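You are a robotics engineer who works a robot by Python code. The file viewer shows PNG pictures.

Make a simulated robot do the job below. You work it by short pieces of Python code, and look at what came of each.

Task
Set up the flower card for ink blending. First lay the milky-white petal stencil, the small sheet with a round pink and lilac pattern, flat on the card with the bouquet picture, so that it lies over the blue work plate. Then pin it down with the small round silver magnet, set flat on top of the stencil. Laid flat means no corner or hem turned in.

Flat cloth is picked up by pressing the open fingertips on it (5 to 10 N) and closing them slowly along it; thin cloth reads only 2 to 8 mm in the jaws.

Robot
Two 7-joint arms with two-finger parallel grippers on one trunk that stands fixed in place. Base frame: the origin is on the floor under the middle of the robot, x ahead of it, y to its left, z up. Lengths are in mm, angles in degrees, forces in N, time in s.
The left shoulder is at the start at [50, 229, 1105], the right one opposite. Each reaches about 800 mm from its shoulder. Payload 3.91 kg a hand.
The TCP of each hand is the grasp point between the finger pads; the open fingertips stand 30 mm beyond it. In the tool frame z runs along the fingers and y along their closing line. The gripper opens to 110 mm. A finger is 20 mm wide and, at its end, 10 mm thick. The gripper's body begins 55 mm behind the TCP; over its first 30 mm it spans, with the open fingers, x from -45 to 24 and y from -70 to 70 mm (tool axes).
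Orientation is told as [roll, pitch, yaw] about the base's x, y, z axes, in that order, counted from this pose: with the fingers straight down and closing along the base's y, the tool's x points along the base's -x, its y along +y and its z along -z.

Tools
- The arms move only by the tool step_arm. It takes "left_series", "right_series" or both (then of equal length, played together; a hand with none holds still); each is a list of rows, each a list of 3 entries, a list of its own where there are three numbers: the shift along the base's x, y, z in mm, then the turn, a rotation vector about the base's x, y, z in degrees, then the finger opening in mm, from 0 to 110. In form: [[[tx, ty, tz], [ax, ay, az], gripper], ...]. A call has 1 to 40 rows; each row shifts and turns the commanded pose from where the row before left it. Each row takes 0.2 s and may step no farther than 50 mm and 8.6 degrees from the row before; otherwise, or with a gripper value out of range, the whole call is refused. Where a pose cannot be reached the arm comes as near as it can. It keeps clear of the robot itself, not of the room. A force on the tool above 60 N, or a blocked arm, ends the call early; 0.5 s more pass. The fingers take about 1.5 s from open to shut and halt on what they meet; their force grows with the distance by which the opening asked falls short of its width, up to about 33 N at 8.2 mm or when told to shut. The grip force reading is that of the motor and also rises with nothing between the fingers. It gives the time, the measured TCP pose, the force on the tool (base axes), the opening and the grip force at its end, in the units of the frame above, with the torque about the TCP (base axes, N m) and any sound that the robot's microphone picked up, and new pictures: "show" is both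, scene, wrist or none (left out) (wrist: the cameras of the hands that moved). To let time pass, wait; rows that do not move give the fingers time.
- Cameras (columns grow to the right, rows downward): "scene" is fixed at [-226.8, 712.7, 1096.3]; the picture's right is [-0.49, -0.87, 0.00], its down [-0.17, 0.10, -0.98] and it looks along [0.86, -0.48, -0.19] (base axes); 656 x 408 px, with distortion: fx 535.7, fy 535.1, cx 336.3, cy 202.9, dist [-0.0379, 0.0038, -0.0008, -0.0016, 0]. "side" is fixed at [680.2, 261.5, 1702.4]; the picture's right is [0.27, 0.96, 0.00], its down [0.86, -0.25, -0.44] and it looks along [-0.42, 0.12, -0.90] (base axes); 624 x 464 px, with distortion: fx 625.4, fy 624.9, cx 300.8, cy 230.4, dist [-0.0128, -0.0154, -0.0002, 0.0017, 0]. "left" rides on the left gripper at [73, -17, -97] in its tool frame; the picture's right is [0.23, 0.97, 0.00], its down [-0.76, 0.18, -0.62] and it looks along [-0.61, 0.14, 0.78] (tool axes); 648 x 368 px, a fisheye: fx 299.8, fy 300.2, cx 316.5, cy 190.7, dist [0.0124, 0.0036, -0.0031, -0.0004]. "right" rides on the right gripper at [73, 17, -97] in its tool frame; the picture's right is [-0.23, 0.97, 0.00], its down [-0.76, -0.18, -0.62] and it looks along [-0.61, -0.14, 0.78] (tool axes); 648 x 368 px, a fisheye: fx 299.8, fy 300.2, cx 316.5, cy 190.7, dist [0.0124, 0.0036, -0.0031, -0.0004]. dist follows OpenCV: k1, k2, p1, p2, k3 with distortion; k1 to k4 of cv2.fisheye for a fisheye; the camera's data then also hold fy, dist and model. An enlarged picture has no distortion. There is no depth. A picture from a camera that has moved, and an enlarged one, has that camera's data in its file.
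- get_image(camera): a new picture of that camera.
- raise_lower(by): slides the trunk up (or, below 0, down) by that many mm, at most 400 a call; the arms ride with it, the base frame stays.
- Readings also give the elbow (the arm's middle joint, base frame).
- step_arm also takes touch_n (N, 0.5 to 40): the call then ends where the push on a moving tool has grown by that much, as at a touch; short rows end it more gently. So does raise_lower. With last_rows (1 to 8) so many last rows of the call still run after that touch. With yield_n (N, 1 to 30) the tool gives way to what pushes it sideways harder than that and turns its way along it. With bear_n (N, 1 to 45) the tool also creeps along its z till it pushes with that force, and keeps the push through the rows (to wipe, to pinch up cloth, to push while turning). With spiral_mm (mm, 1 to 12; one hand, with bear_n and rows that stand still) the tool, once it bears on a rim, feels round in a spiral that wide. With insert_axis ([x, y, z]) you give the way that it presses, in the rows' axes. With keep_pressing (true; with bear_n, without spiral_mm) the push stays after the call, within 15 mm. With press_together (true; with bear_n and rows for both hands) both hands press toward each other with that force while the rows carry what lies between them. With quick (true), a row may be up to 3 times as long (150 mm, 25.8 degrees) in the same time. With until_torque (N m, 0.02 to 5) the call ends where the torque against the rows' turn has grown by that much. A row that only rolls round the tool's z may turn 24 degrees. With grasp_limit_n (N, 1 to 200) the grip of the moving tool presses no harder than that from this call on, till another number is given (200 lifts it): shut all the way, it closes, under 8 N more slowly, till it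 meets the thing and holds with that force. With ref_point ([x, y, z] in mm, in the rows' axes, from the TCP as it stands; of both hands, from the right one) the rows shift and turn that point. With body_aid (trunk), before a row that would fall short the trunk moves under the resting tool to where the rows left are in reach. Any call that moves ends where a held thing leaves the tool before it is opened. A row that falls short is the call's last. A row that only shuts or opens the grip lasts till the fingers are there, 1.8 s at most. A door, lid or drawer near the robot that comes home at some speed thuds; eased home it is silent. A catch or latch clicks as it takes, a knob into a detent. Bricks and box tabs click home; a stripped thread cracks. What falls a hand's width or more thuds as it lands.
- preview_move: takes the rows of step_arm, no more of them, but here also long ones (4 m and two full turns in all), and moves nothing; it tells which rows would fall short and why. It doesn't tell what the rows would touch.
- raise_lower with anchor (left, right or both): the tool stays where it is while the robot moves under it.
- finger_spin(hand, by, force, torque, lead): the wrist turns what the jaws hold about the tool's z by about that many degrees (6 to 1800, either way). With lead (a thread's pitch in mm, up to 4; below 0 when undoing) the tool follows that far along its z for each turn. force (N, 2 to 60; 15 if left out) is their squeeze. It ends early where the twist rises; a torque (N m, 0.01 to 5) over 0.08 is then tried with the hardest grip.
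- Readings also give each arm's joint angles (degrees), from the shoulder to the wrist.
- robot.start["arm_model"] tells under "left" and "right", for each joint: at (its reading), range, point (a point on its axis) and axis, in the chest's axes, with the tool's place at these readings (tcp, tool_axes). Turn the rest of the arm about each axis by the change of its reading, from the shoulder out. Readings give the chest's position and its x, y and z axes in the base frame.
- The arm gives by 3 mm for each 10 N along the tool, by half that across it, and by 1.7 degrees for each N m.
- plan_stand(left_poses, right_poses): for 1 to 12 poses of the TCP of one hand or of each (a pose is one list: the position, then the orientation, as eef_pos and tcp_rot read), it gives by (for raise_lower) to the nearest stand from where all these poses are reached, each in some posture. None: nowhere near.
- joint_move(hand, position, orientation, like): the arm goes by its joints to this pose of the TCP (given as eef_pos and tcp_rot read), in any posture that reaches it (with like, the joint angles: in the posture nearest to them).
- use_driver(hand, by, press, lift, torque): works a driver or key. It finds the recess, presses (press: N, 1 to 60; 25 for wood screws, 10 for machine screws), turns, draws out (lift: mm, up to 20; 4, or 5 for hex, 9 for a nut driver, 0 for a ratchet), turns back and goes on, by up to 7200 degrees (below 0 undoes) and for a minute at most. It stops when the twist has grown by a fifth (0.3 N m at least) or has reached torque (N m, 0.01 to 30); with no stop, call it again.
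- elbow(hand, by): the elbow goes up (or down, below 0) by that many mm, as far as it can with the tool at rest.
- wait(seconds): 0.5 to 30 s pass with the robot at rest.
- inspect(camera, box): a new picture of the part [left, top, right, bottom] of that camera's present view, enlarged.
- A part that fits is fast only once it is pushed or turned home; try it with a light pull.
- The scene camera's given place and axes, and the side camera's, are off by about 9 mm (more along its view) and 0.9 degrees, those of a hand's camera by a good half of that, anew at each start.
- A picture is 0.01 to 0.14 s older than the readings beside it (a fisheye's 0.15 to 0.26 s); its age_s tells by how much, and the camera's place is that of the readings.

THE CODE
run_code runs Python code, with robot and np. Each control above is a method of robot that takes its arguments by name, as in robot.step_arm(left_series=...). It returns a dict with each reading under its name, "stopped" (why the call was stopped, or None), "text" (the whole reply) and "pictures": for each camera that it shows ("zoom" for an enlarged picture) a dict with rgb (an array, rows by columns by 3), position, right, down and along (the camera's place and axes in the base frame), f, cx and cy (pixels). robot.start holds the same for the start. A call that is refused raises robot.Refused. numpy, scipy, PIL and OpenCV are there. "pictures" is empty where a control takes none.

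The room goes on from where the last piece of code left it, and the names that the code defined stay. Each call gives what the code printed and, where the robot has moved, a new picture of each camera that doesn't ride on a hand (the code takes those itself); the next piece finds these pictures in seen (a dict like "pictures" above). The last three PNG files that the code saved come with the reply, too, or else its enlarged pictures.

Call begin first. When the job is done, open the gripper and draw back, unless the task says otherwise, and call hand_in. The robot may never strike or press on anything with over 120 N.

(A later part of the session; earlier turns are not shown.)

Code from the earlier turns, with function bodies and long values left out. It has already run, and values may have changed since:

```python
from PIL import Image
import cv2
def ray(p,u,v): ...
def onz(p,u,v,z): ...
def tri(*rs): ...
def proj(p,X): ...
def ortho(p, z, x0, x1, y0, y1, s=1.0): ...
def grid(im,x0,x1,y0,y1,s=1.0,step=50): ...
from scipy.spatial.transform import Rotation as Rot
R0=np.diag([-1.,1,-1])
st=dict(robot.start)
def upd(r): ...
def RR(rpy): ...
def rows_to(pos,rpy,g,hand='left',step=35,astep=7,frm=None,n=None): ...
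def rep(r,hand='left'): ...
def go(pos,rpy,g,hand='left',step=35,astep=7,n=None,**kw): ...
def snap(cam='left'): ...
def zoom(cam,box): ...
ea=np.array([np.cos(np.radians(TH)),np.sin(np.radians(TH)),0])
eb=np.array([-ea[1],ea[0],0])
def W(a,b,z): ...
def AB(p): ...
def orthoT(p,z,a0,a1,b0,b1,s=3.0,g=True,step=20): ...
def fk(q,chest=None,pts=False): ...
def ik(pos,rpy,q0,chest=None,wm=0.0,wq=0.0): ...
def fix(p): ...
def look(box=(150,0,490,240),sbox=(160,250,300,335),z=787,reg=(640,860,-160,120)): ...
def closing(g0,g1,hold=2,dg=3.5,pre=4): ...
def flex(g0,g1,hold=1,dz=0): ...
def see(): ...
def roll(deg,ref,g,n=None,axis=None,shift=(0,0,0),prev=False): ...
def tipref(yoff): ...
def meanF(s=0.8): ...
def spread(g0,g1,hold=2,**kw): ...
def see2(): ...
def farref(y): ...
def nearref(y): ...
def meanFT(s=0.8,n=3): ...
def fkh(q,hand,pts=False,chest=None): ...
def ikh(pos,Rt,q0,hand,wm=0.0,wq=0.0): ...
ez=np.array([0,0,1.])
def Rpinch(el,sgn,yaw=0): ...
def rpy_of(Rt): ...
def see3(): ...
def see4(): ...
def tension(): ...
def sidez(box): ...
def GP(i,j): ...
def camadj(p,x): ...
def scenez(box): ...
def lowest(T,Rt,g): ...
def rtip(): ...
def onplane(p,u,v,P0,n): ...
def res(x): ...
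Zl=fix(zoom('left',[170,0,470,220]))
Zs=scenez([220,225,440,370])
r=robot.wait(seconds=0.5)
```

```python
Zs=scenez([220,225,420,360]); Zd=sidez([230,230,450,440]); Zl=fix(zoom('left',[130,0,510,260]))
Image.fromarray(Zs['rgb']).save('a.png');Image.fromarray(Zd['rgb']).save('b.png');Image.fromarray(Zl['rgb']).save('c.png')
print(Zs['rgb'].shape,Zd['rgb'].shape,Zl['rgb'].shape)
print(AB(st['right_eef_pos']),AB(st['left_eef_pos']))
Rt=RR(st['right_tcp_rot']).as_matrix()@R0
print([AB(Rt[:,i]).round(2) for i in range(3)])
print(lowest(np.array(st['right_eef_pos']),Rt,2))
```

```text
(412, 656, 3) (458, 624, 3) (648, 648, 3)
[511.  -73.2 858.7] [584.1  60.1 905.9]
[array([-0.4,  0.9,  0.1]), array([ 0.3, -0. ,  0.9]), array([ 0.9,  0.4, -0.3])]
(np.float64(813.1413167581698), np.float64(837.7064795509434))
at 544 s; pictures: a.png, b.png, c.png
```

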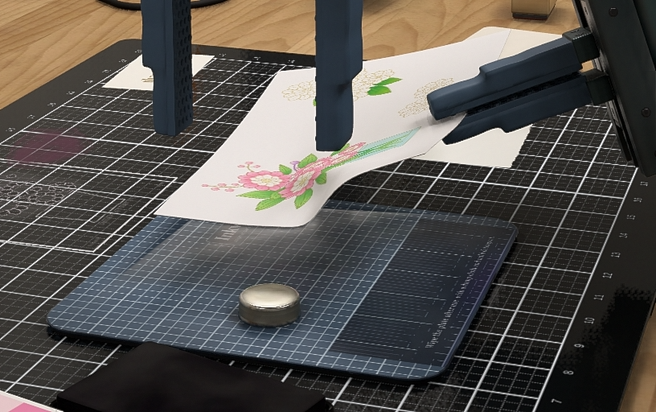

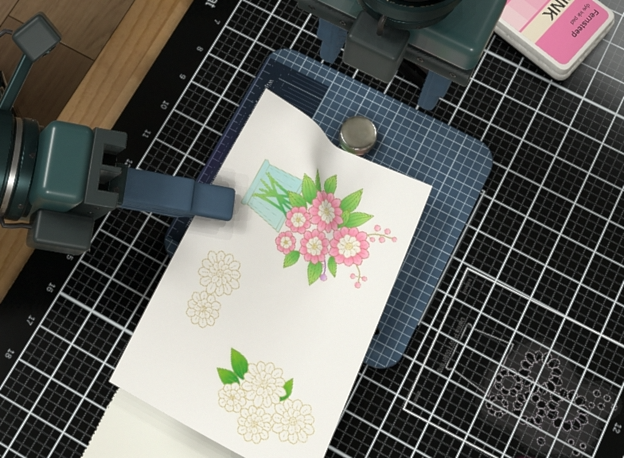

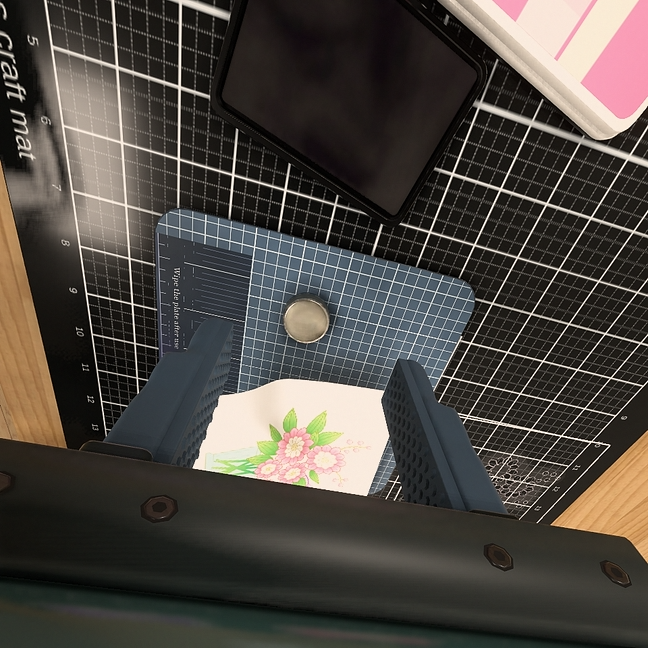

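```python
T=np.array(st['right_eef_pos']); Rt=RR(st['right_tcp_rot']).as_matrix()@R0
print('tip',AB(T+Rt[:,2]*30), 'el',np.degrees(np.arcsin(-Rt[2,2])), 'head',np.degrees(np.arctan2(Rt[:,2]@eb,Rt[:,2]@ea)))
print([np.round([Rt[:,i]@ea,Rt[:,i]@eb,Rt[2,i]],3).tolist() for i in range(3)])
rows=rows_to(T+38*eb,st['right_tcp_rot'],1.0,'right',step=8)
print(robot.preview_move(right_series=rows)['text'])
for el in (20,24,28,32):
    Rn=Rot.from_rotvec(np.radians(el-17.9)*eb).as_matrix()@Rt
    for zt in (812,806,800):
        Tn=W(538,-23,zt)-Rn[:,2]*30
        print(el,zt,np.round(np.degrees(np.arcsin(-Rn[2,2])),1),np.round(lowest(Tn,Rn,2),1))
```

```text
tip [536.9 -61.2 849.4] el 18.025795604213762 head 24.754900808785802
[[-0.374, 0.917, 0.136], [0.338, -0.001, 0.941], [0.864, 0.398, -0.309]]
every row is in reach
20 812 19.9 [778.6 800.3]
20 806 19.9 [772.6 794.3]
20 800 19.9 [766.6 788.3]
24 812 23.5 [784.1 800.4]
24 806 23.5 [778.1 794.4]
24 800 23.5 [772.1 788.4]
28 812 27.1 [789.8 800.5]
28 806 27.1 [783.8 794.5]
28 800 27.1 [777.8 788.5]
32 812 30.7 [795.5 800.6]
32 806 30.7 [789.5 794.6]
32 800 30.7 [783.5 788.6]
at 544 s; pictures: scene, side
```

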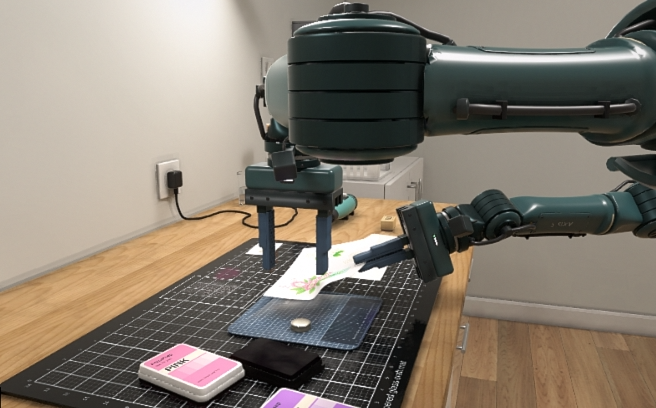

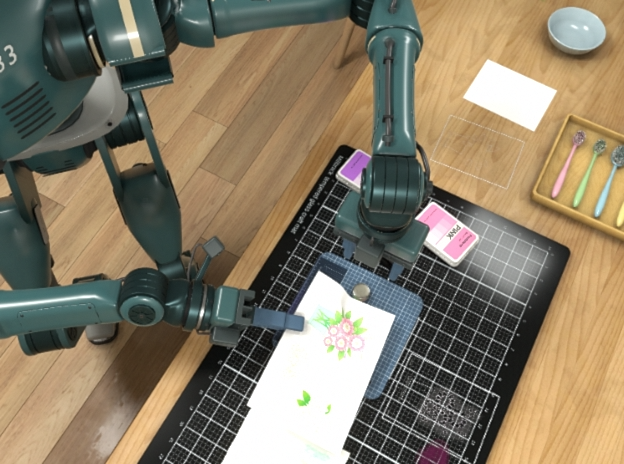

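```python
def rmove(tip,Rn,step=5,astep=2,g=1.0,**kw):
    Tn=np.array(tip)-Rn[:,2]*30
    lo=lowest(Tn,Rn,g); print('lowest',np.round(lo,1))
    assert lo[0]>790.5
    rows=rows_to(Tn,rpy_of(Rn),g,'right',step=step,astep=astep)
    pv=robot.preview_move(right_series=rows)['text']
    if 'every row' not in pv: print(pv); return None
    r=upd(robot.step_arm(right_series=rows,**kw)); rep(r,'right')
    T=np.array(st['right_eef_pos']); Rq=RR(st['right_tcp_rot']).as_matrix()@R0
    print('tip',AB(T+Rq[:,2]*30)); return r
RtH=Rt.copy()
r=rmove(W(537,-23,849),RtH,step=7)
if r and not r['stopped']:
    r=rmove(W(537,-23,834),RtH,step=4)
def three(sb=[220,245,420,370],db=[250,230,450,420],lb=[150,20,490,240]):
    Zs=scenez(sb); Zd=sidez(db); Zl=fix(zoom('left',lb))
    Image.fromarray(Zs['rgb']).save('a.png');Image.fromarray(Zd['rgb']).save('b.png');Image.fromarray(Zl['rgb']).save('c.png')
    return Zs,Zd,Zl
Zs,Zd,Zl=three()
```

```text
lowest [812.7 837.8]
t 545.8 stopped None pos [385.7 336.9 859.1] rot [ 71.7   7.8 -22.9] F [0.4 0.3 0. ] T [-0.08, 0.03, -0.03] w 1.6 gf 10.3
tip [536.9 -22.6 849.8]
lowest [797.7 822.8]
t 547.1 stopped None pos [386.3 336.3 842.8] rot [ 71.7   7.8 -22.8] F [ 0.1 -0.1 -0.3] T [0.01, 0.02, -0.03] w 1.6 gf 10.6
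tip [536.8 -23.4 833.5]
at 547 s; pictures: scene, side, a.png, b.png, c.png
```

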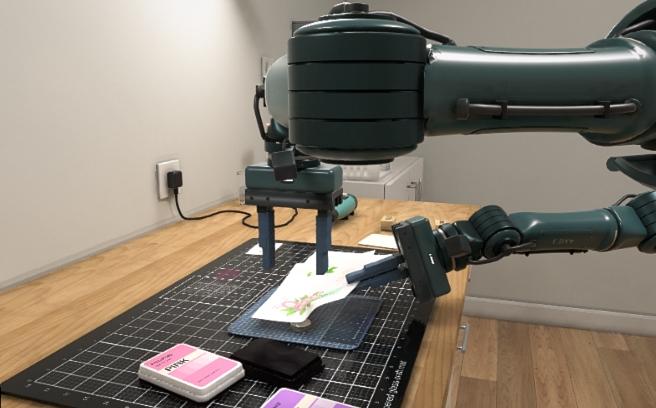

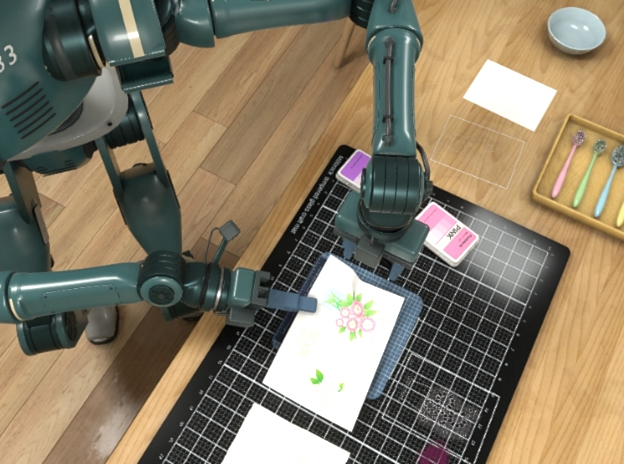

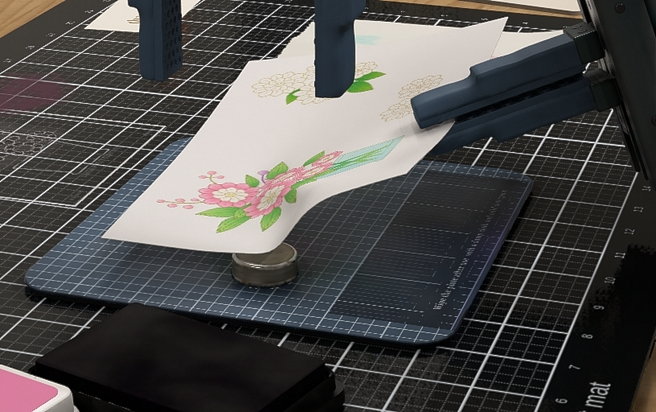

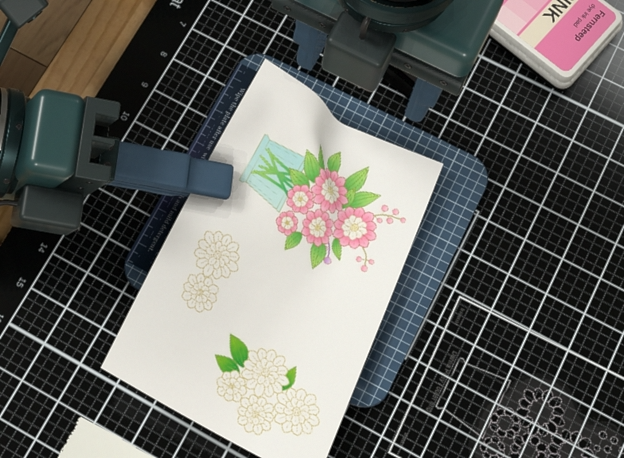

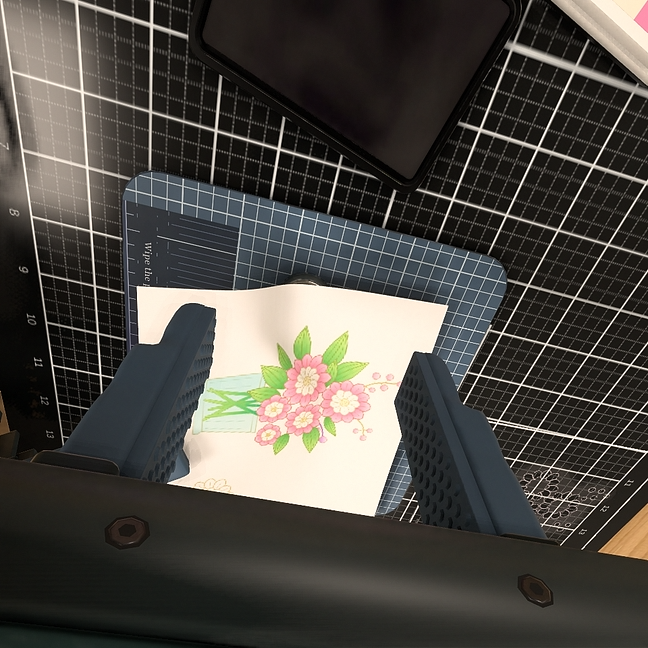

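```python
Rn=Rot.from_rotvec(np.radians(10)*eb).as_matrix()@RtH
r=rmove(W(537,-21,815),Rn,step=2.5,astep=1.3)
Zs,Zd,Zl=three()
```

```text
lowest [792.6 803.9]
t 548.9 stopped None pos [387.1 339.4 828.6] rot [ 62.6  11.7 -24.4] F [-0.4  0.3 -1.1] T [0.0, 0.0, 0.02] w 1.6 gf 10.3
tip [537.7 -21.7 815.1]
at 549 s; pictures: scene, side, a.png, b.png, c.png
```

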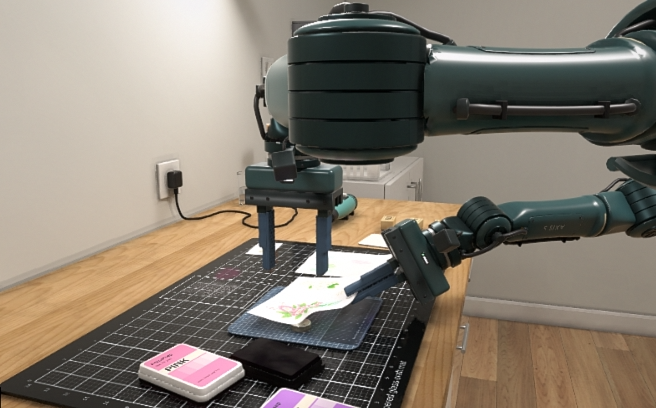

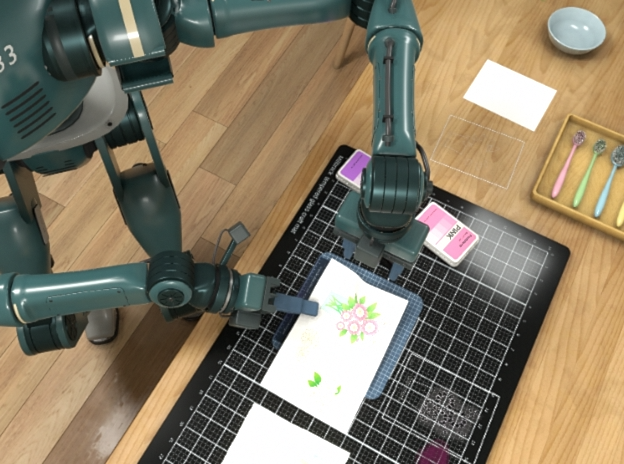

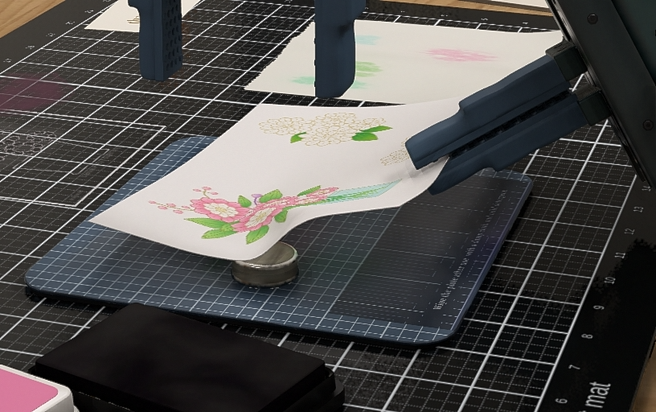

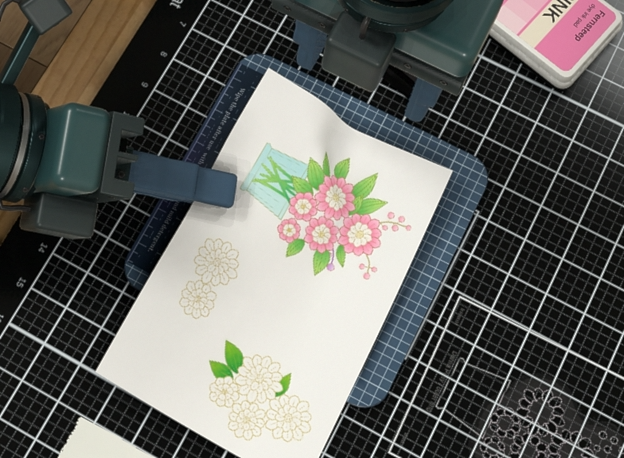

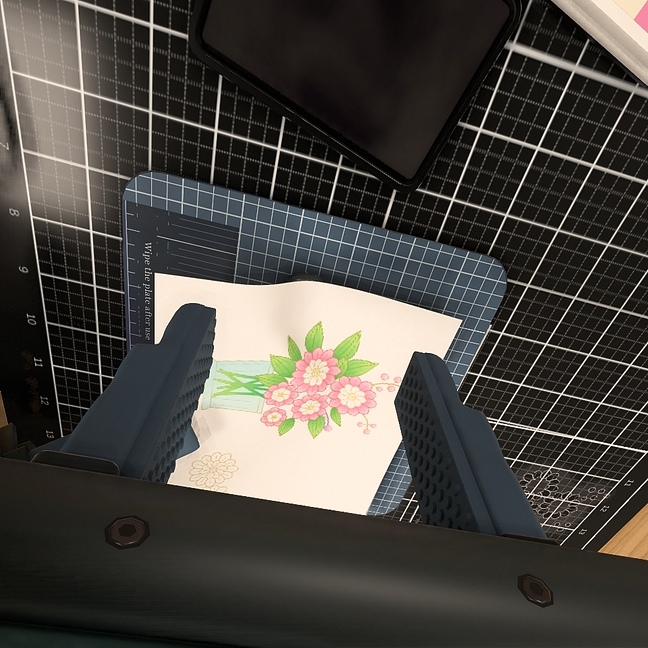

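```python
def T3(*obs):
    x,e=tri(*[ray(p,u,v) for p,u,v in obs]); return AB(x),np.round(e,1)
print('farL',T3((Zs,90,220),(Zd,452,172),(Zl,462,319)))
print('valley',T3((Zs,248,259),(Zd,350,127),(Zl,305,281)))
print('nearL',T3((Zd,268,68),(Zl,155,273)))
x,_=tri(ray(Zd,268,68),ray(Zl,155,273)); print(proj(Zs,x))
print('ridge',T3((Zs,291,228),(Zd,325,103)))
Z2=scenez([235,290,355,350]); Image.fromarray(Z2['rgb']).save('a.png')
for h in ('left',):
    print(AB(st['left_eef_pos']))
```

```text
farL (array([650.7,  60.3, 809.5]), array([1.3, 1.3, 1.7]))
valley (array([580.6,  58.6, 802.4]), array([1.8, 1.3, 3. ]))
nearL (array([521.3,  57.2, 832. ]), array([0.4, 0.4]))
[[398.5 206.3]]
ridge (array([563.2,  59.2, 818.4]), array([1., 1.]))
[584.   60.2 906. ]
at 549 s; pictures: a.png
```

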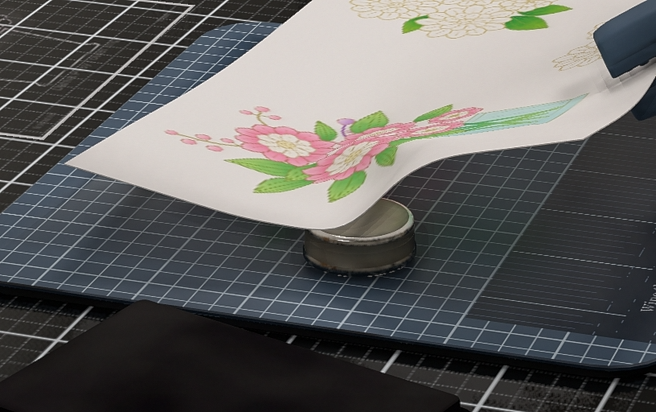

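```python
LR=[0,0,-43.8]
r=go(W(582,47,865),LR,60,step=12)
F0=meanF(0.8)
for z in (850,842,836):
    r=go(W(582,47,z),LR,60,step=3)
    F=meanF(0.6)
    if r['stopped'] or F[2]-F0[2]>2.0: break
Zs,Zd,Zl=three(sb=[235,280,375,355])
```

```text
t 550.0 stopped None pos [379.1 444.  865.1] rot [  0.1  -0.2 -43.9] F [-0.4 -0.3  0.2] T [-0.04, -0.01, 0.04] w 59.2 gf 0.1
[581.9  45.9 865.5] F [0.08, -0.03, -0.31]
t 552.3 stopped None pos [377.8 444.5 850.2] rot [ -0.2   0.1 -43.6] F [-1.1 -0.2  0. ] T [-0.01, 0.02, 0.02] w 59.2 gf 0.1
[581.4  47.1 850.3] F [-0.21, -0.32, 0.13]
t 553.9 stopped None pos [378.9 443.7 841. ] rot [ -0.3   0.1 -43.6] F [-0.8 -0.1  1.2] T [-0.01, 0.02, 0.03] w 59.5 gf 0.5
[581.5  46.1 841. ] F [0.09, 0.3, 0.62]
t 555.2 stopped None pos [379.  445.5 835.5] rot [  0.1   0.3 -44. ] F [ 0.1 -0.6  1.7] T [-0.08, -0.01, 0.05] w 59.7 gf 0.0
[583.1  47.2 835.5] F [-0.45, -0.78, 1.64]
at 556 s; pictures: scene, side, a.png, b.png, c.png
```

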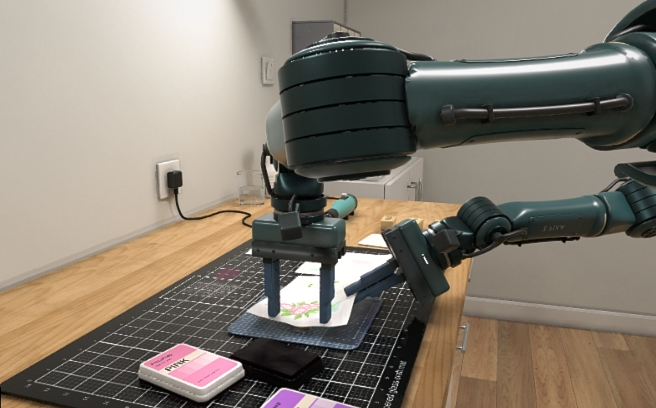

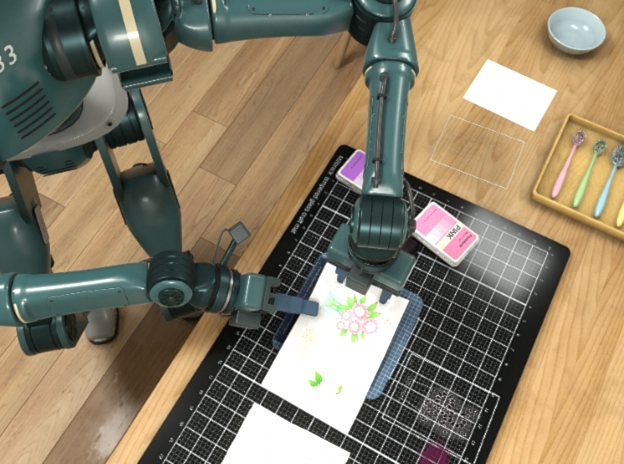

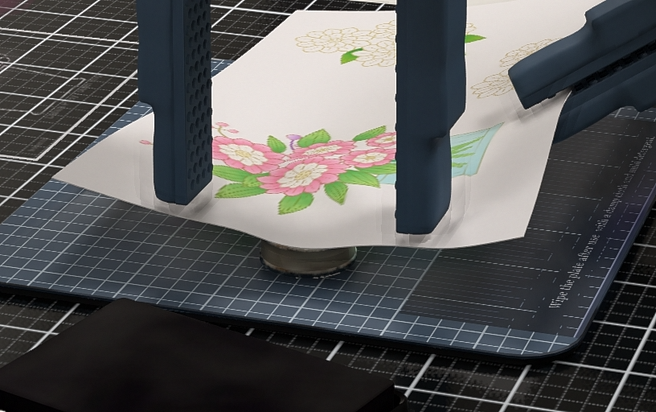

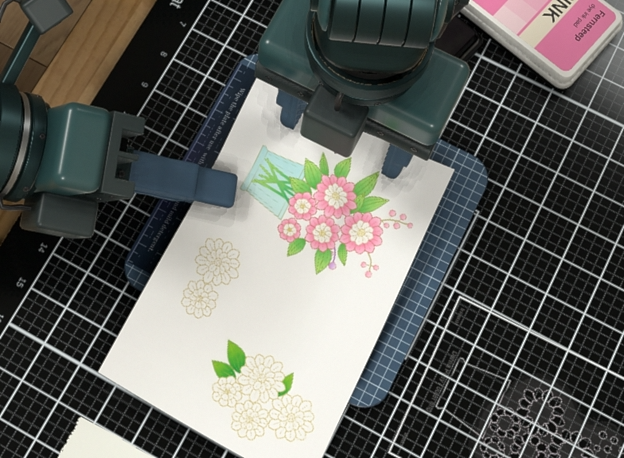

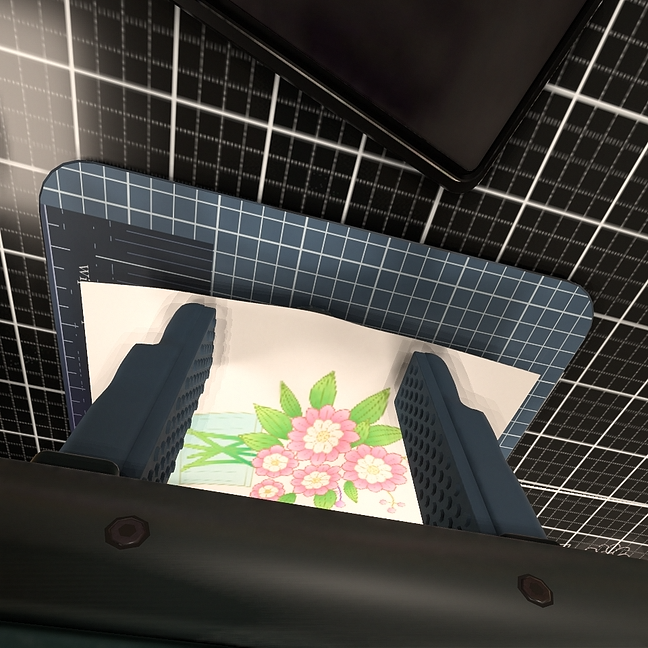

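```python
def ldz(dz,n=2,g=60,da=0,db=0):
    d=(da*ea+db*eb+dz*ez)/n
    r=upd(robot.step_arm(left_series=[[list(map(float,d)),[0,0,0],g]]*n+[[[0,0,0],[0,0,0],g]]*4))
    print(r['stopped'],AB(r['left_eef_pos']),'F',AB(r['left_mean force']).round(2),'RF',AB(r['right_mean force']).round(2) if 'right_mean force' in r else '')
    return r
for i in range(3):
    r=ldz(-2)
    if r['stopped'] or r['left_mean force'][2]>3.6: break
Zs,Zd,Zl=three(sb=[235,280,375,355])
```

```text
None [582.   48.3 834.1] F [-0.6 -0.7  2.2] RF [ 0.9  0.4 -0.6]
None [582.6  47.4 832. ] F [-0.5 -0.8  2.4] RF [ 0.8  0.4 -1.2]
None [582.4  47.  831.5] F [-0.4 -0.7  3.1] RF [ 1.1  1.1 -1.6]
at 560 s; pictures: scene, side, a.png, b.png, c.png
```

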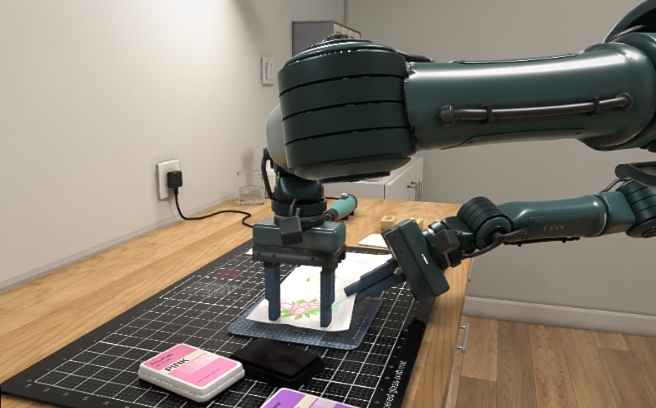

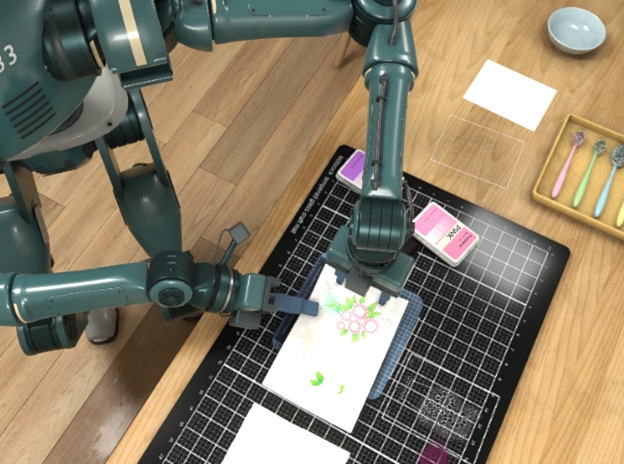

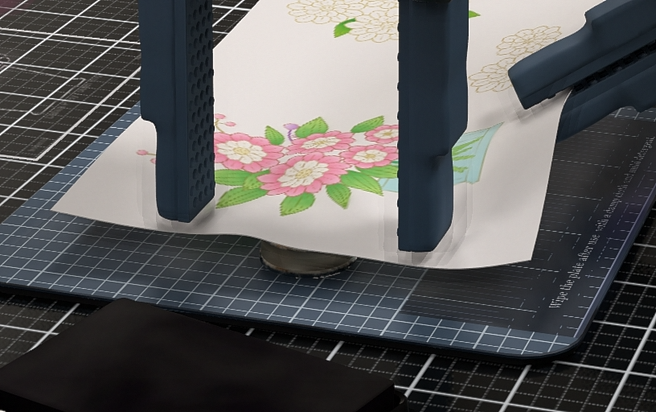

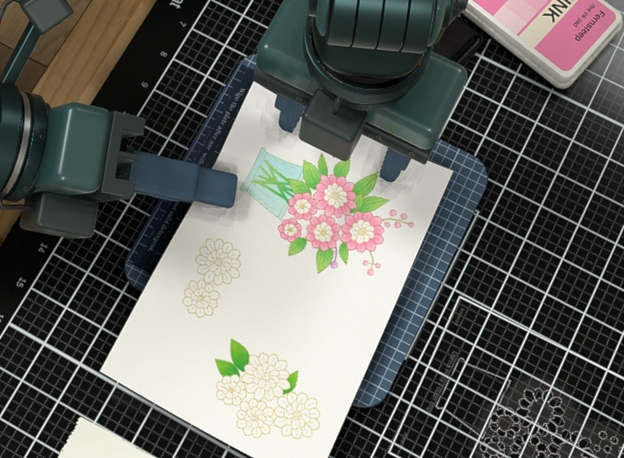

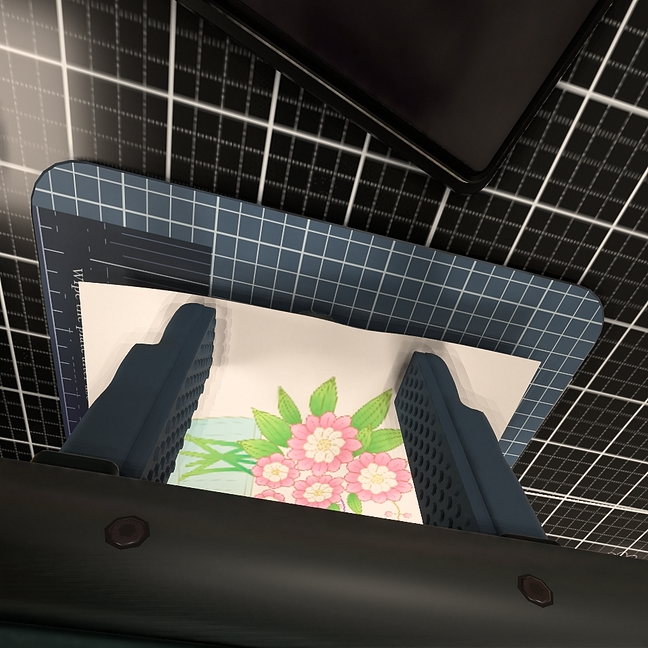

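```python
for i in range(2):
    r=ldz(-1.7)
    if r['stopped'] or r['left_mean force'][2]>4.4: break
Zs,Zd,Zl=three(sb=[235,280,375,355])
```

```text
None [581.7  47.  830.7] F [-1.  -1.   3.6] RF [ 1.   1.1 -1.7]
None [582.7  45.9 829.9] F [-1.9 -0.9  3.9] RF [ 1.7  1.4 -2.4]
at 562 s; pictures: scene, side, a.png, b.png, c.png
```

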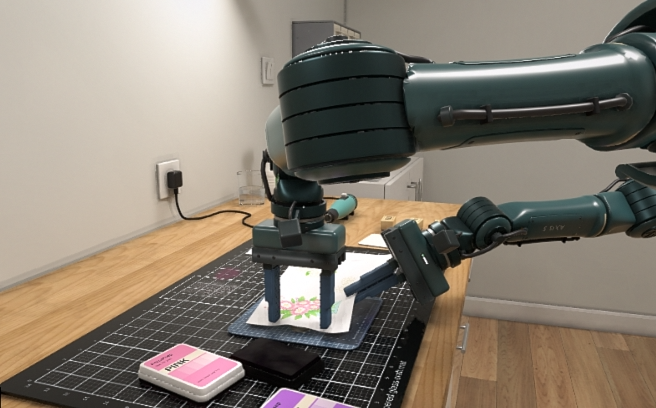

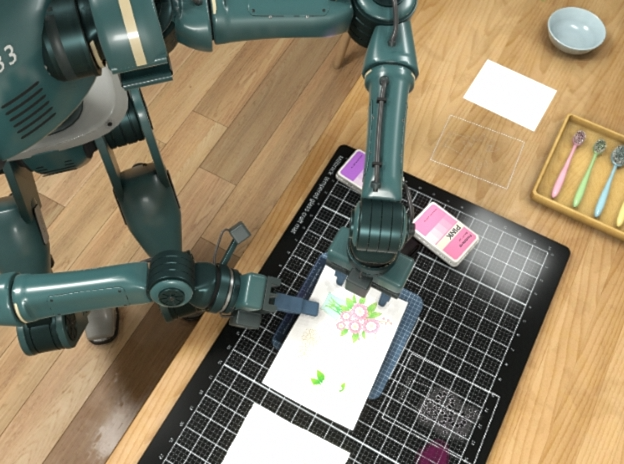

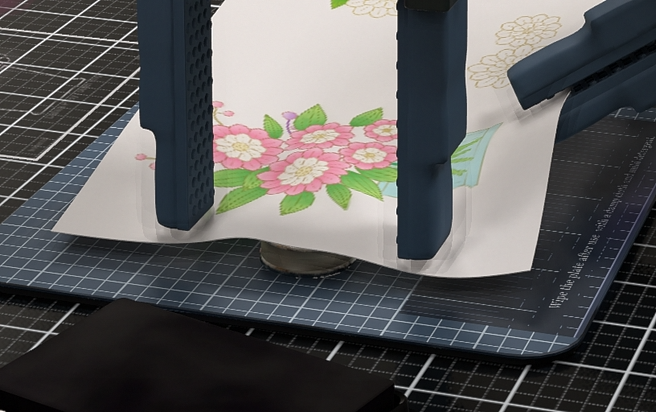

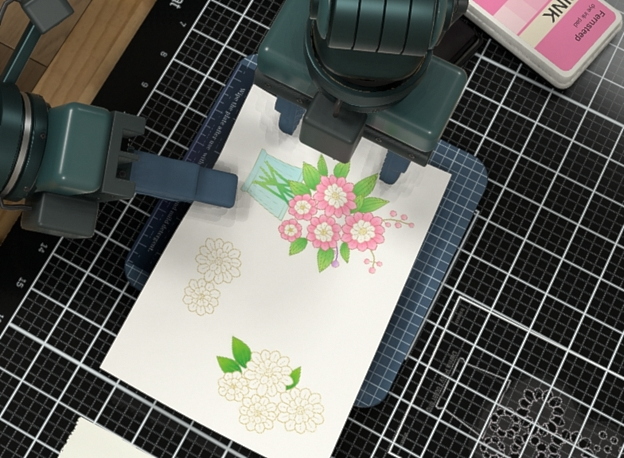

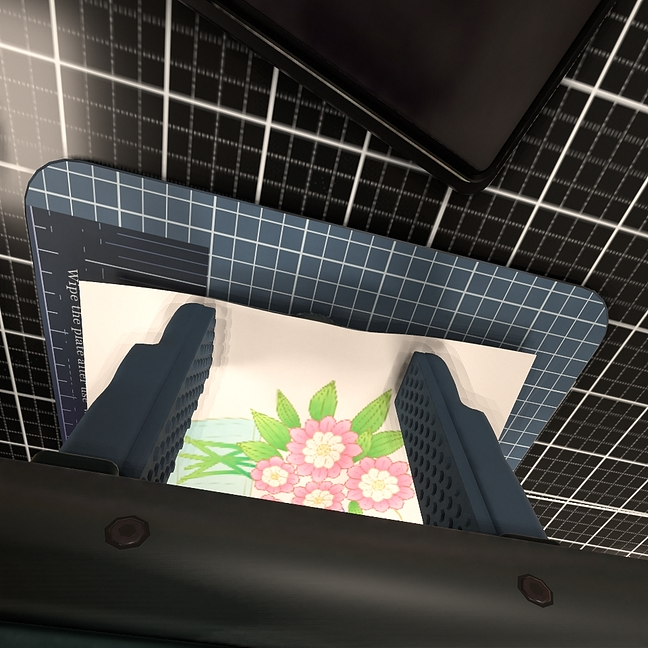

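```python
ok=True
for dz in (4,5,6,8,12):
    r=ldz(dz,n=3)
    if r['stopped'] or r['left_mean force'][2]<-0.9: ok=False; break
Zs,Zd,Zl=three(sb=[235,280,375,355])
```

```text
None [582.8  46.7 831.2] F [-0.7 -0.6  2.5] RF [ 0.8  0.7 -1.1]
None [581.7  48.4 836. ] F [0.4 0.7 0.6] RF [-0.3 -0.7 -0.3]
None [583.1  47.7 841.6] F [0.2 0.2 0.2] RF [-0.2  0.1 -0.1]
None [582.7  48.  849.6] F [ 0.1 -0.4  0.2] RF [ 0.1  0.3 -0.1]
None [583.4  47.2 861.1] F [ 0.1  0.1 -0.2] RF [-0.2  0.  -0.2]
at 570 s; pictures: scene, side, a.png, b.png, c.png
```

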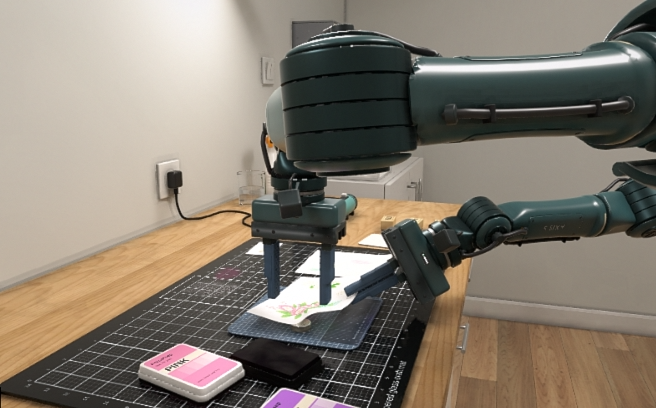

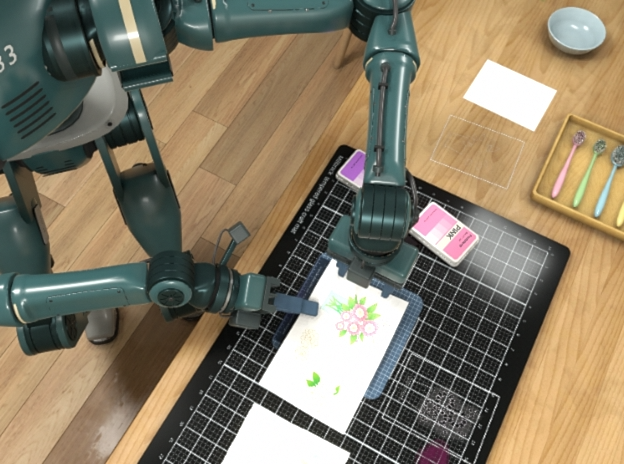

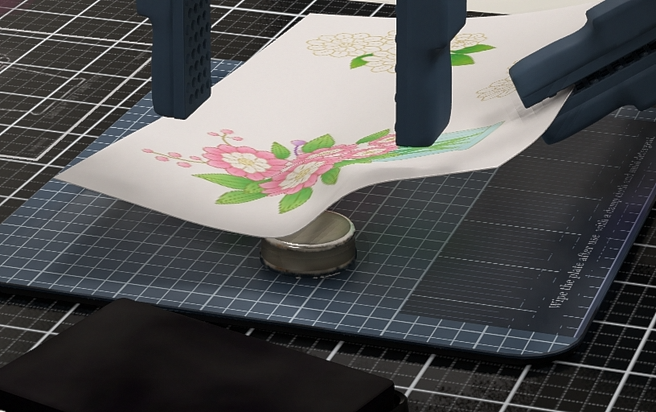

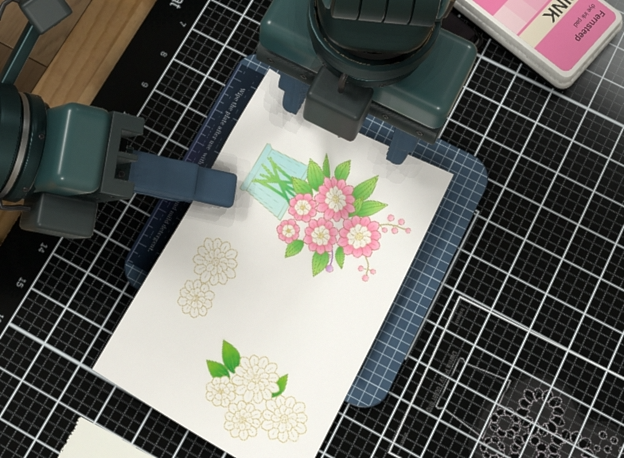

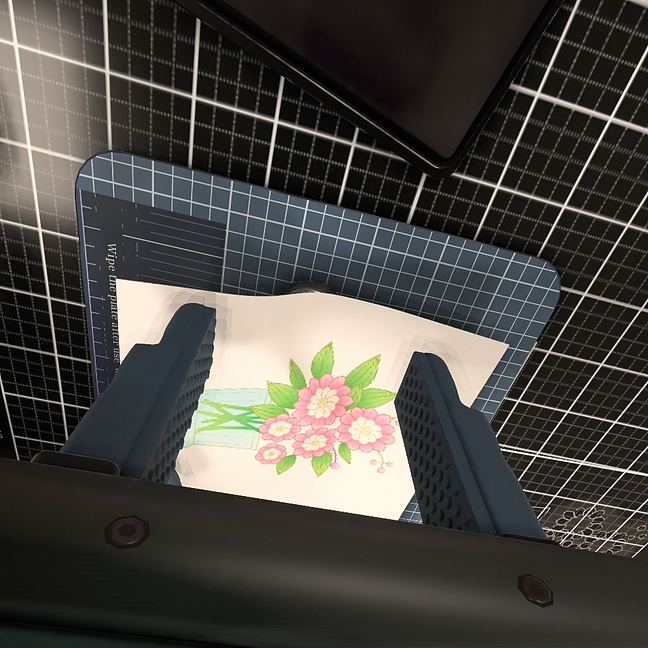

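```python
def edgeprof(Z,b0,u0,u1,v0=120,v1=330,step=8,thr=120,pr=True):
    im=Z['rgb'].astype(float); g=cv2.GaussianBlur(im[...,0]*0.6+im[...,1]*0.4,(0,0),1.0)
    out=[]
    for u in range(u0,u1+1,step):
        col=g[v0:v1,u]; idx=None
        # lowest long bright run
        br=col>thr; run=0
        for k in range(len(col)-1,-1,-1):
            if br[k]:
                run+=1
                if run>=7: idx=k+run-1; break
            else: run=0
        if idx is None: continue
        v=v0+idx+0.5
        o,d=ray(Z,u,v); t=(b0-o@eb)/(d@eb); X=o+t*d
        out.append([X@ea,X[2],u,v])
    out=np.array(out)
    return out
def showprof(E):
    a=E[:,0];z=E[:,1]; o=np.argsort(a); a=a[o];z=z[o]
    g=np.arange(np.ceil(a[0]/5)*5,a[-1],5); zz=np.interp(g,a,z)
    print(' '.join('%d:%.1f'%(x,y) for x,y in zip(g,zz)))
    print('slope',np.degrees(np.arctan(np.diff(zz)/5)).round(0).astype(int).tolist())
print('farL',T3((Zs,54,178),(Zd,450,172),(Zl,509,344)))
print('nearL',T3((Zs,498,166),(Zd,268,68),(Zl,117,280)))
E=edgeprof(Zs,59,62,494,v0=140,v1=245,thr=135); showprof(E)
im=Zs['rgb'].copy()
for e in E: cv2.circle(im,(int(e[2]),int(e[3])),2,(255,0,0),-1)
Image.fromarray(im).save('a.png')
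```

```text
farL (array([651.6,  58.7, 810.9]), array([0.4, 1. , 0.8]))
nearL (array([521.9,  57. , 830.5]), array([0.4, 0.8, 1. ]))
525:829.8 530:828.5 535:827.2 540:826.0 545:824.7 550:823.4 555:821.9 560:819.8 565:816.7 570:812.3 575:807.6 580:803.7 585:801.9 590:801.6 595:801.8 600:802.3 605:802.5 610:803.3 615:804.2 620:805.1 625:806.0 630:806.9 635:807.7 640:808.6 645:809.7
slope [-14, -14, -14, -14, -14, -16, -23, -32, -41, -43, -38, -20, -4, 3, 5, 3, 9, 10, 10, 10, 10, 10, 10, 12]
at 570 s; pictures: a.png
```

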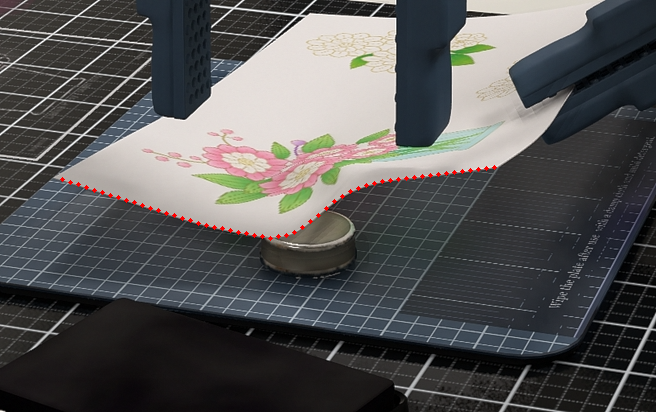

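```python
def onb(Z,u,v,b0):
    o,d=ray(Z,u,v); t=(b0-o@eb)/(d@eb); return AB(o+t*d)
pts=[(52,230),(100,238),(140,243),(185,245),(225,239),(255,238),(280,242),(300,247),(330,253),(360,260),(400,272),(450,278),(490,275),(530,270)]
Q=np.array([onb(Zs,u,v,59) for u,v in pts]); print(Q[:,[0,2]].tolist())
print(np.degrees(np.arctan(np.diff(Q[:,2])/np.diff(Q[:,0]))).round(0))
```

```text
[[652.9293408456263, 794.72559643841], [638.0081122517039, 794.3499519120585], [625.6943834340802, 794.5449568546406], [611.9669099805559, 795.8530959092334], [599.8650666110996, 799.3286527086158], [590.8946403033201, 800.867817834805], [583.4895631374611, 800.7080376654226], [577.6015471689275, 800.0482268320172], [568.8157698567069, 799.5065361987843], [560.0911881187894, 798.6744997299845], [548.5484906722046, 796.7925424856226], [534.2681207154366, 797.0853652454441], [522.9848042166925, 799.5761553998416], [511.8303583154833, 802.6151292823818]]
[  1.  -1.  -5. -16. -10.   1.   6.   4.   5.   9.  -1. -12. -15.]
at 570 s; pictures: none, as the robot has not moved
```

```python
E0=edgeprof(Z2,59,78,578,v0=125,v1=236,thr=135); showprof(E0); showprof(E)
im=Z2['rgb'].copy()
for e in E0: cv2.circle(im,(int(e[2]),int(e[3])),2,(255,0,0),-1)
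Image.fromarray(im).save('a.png')
for nm,(u,v),b0 in [('far tip now',(180,118),57),('near tip now',(425,146),57)]:
    print(nm,onb(Zs,u,v,b0))
print('pressed tips',onb(Zs,182,229,56),onb(Zs,428,260,56))
```

```text
525:831.9 530:830.4 535:829.1 540:827.8 545:826.6 550:825.3 555:823.6 560:821.0 565:817.2 570:812.2 575:806.9 580:803.4 585:801.0 590:801.7 595:801.8 600:802.1 605:802.4 610:802.9 615:803.7 620:804.6 625:805.4 630:806.2 635:807.0 640:807.8 645:808.7
slope [-16, -14, -14, -13, -15, -19, -27, -37, -45, -47, -35, -26, 8, 1, 3, 4, 6, 9, 9, 10, 9, 9, 9, 9]
525:829.8 530:828.5 535:827.2 540:826.0 545:824.7 550:823.4 555:821.9 560:819.8 565:816.7 570:812.3 575:807.6 580:803.7 585:801.9 590:801.6 595:801.8 600:802.3 605:802.5 610:803.3 615:804.2 620:805.1 625:806.0 630:806.9 635:807.7 640:808.6 645:809.7
slope [-14, -14, -14, -14, -14, -16, -23, -32, -41, -43, -38, -20, -4, 3, 5, 3, 9, 10, 10, 10, 10, 10, 10, 12]
far tip now [613.7  57.  832.6]
near tip now [542.1  57.  833.3]
pressed tips [614.1  56.  799.1] [541.5  56.  800. ]
at 570 s; pictures: a.png
```

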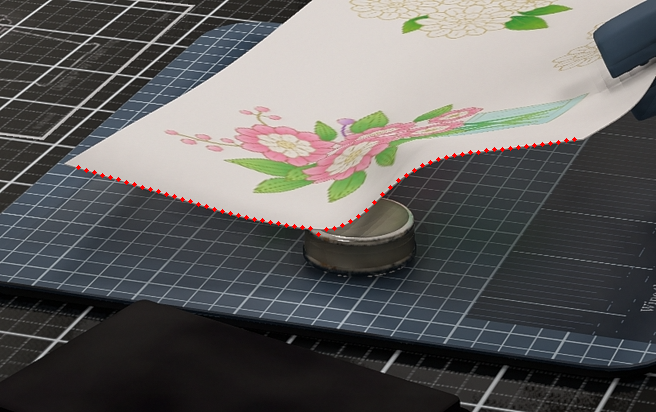

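```python
r=go(W(582,70,930),LR,60,step=15)
r=rmove(W(537,-23,836),RtH,step=3,astep=1.5)
if r and not r['stopped']: r=rmove(W(537,-30,865),RtH,step=6)
if r and not r['stopped']: r=rmove(W(537,-130,880),RtH,step=10)
print([ (j['range']) for j in robot.start['arm_model']['left']['joints']] if 'joints' in robot.start['arm_model']['left'] else robot.start['arm_model']['left'])
Zs,Zd,Zl=three(sb=[220,200,440,360],db=[210,240,450,464])
```

```text
t 571.1 stopped None pos [360.9 460.  932.4] rot [  0.3  -0.3 -44. ] F [-0.2  0.6 -0.5] T [0.01, 0.03, 0.0] w 59.3 gf 0.1
lowest [799.7 824.8]
t 573.0 stopped None pos [386.4 336.7 846.3] rot [ 71.5   7.6 -22.8] F [ 0.4  0.5 -0.6] T [0.02, 0.0, 0.0] w 1.6 gf 10.5
tip [537.2 -23.2 836.9]
lowest [828.7 853.8]
t 574.3 stopped None pos [390.8 331.5 872.3] rot [ 72.    7.7 -22.9] F [-0.1  0.  -0.1] T [-0.04, 0.03, 0.0] w 1.6 gf 9.9
tip [536.7 -30.  863.1]
lowest [843.7 868.8]
t 577.0 stopped None pos [460.4 260.7 889.5] rot [ 72.    7.7 -22.8] F [0.7 0.1 0.1] T [0.03, 0.03, 0.01] w 1.6 gf 11.0
tip [ 535.8 -129.3  880.3]
{'at': [11.29, 114.45, 6.19, 101.25, 117.65, -101.85, 13.16], 'range': [[-66.0, 170.0], [-23.0, 147.0], [-147.0, 147.0], [2.0, 144.0], [-164.0, 164.0], [-115.0, 115.0], [-172.0, 172.0]], 'point': [[50.0, 164.6, 0.0], [50.0, 229.0, 0.0], [42.5, 313.7, 37.8], [44.0, 510.3, 131.7], [137.6, 506.7, 160.5], [332.1, 461.6, 202.6], [332.1, 461.6, 147.6]], 'axis': [[0.0, -1.0, 0.0], [0.9806, 0.0, 0.1958], [0.081, -0.9103, -0.4059], [0.2829, 0.4115, -0.8664], [-0.9532, 0.2213, -0.2061], [-0.226, -0.9741, -0.0008], [-0.001, -0.0006, 1.0]], 'slides': [False, False, False, False, False, False, False], 'tcp': [332.3, 461.7, 12.6], 'tool_axes': [[-1.0, -0.0017, -0.001], [-0.0017, 1.0, 0.0006], [0.001, 0.0006, -1.0]]}
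at 577 s; pictures: scene, side, a.png, b.png, c.png
```

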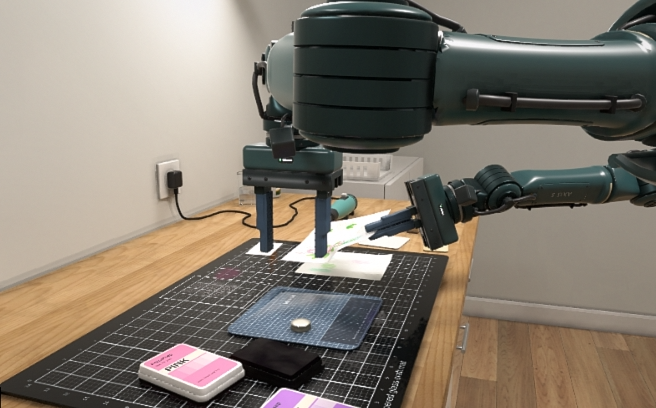

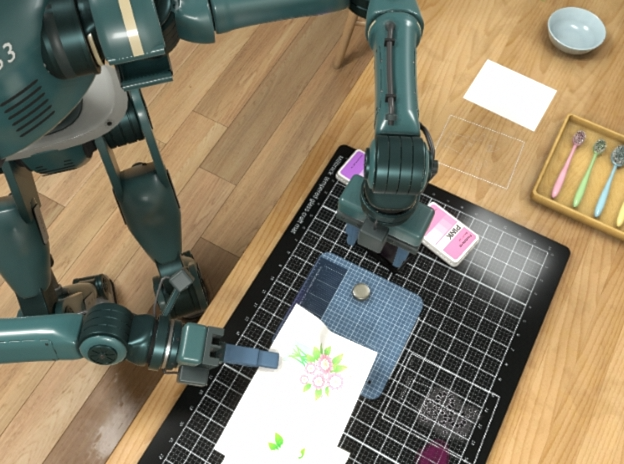

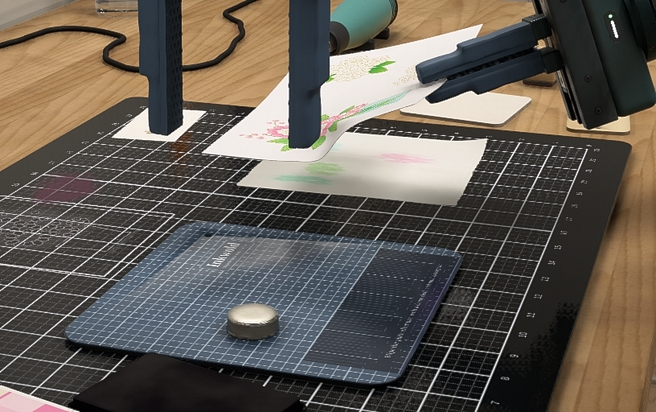

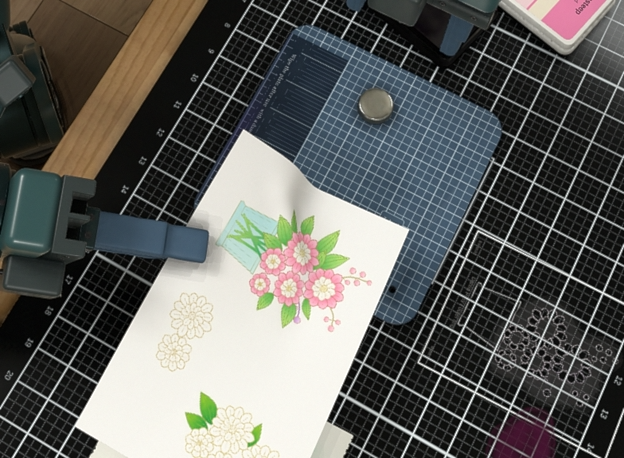

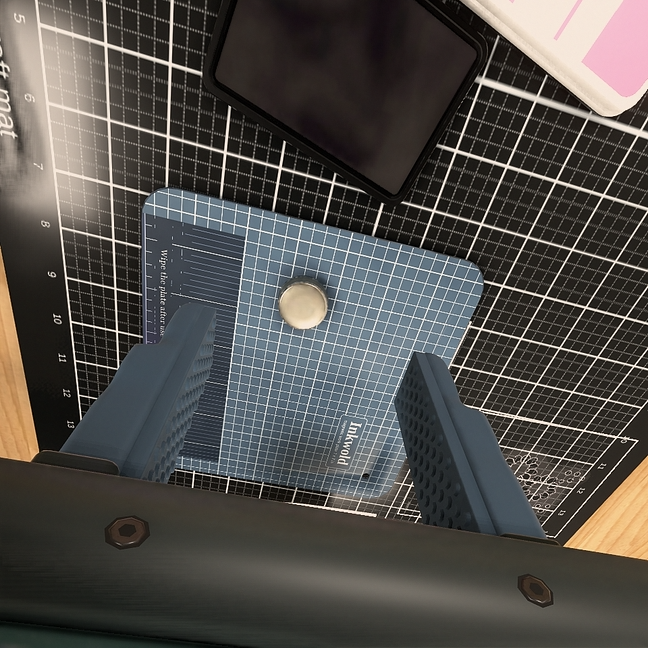

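```python
print(AB(onz(Zl,303,305,799.5)), AB(onz(Zd,376,104,799.5)), AB(onz(Zs,253,313,799.5)))
r=go(W(580.5,44.5,860),LR,50,step=15)
Zl=fix(zoom('left',[150,20,490,240])); Image.fromarray(Zl['rgb']).save('a.png')
Image.fromarray(orthoT(Zl,799.5,550,610,15,75,s=8,step=10)).save('b.png')
```

```text
[581.   45.4 799.5] [581.7  43.8 799.5] [580.5  44.9 799.5]
t 579.0 stopped None pos [379.3 440.7 861.4] rot [  0.   -0.2 -43.6] F [-0.4 -0.3  0.1] T [-0.01, 0.04, 0.0] w 50.0 gf 0.1
at 579 s; pictures: scene, side, a.png, b.png
```

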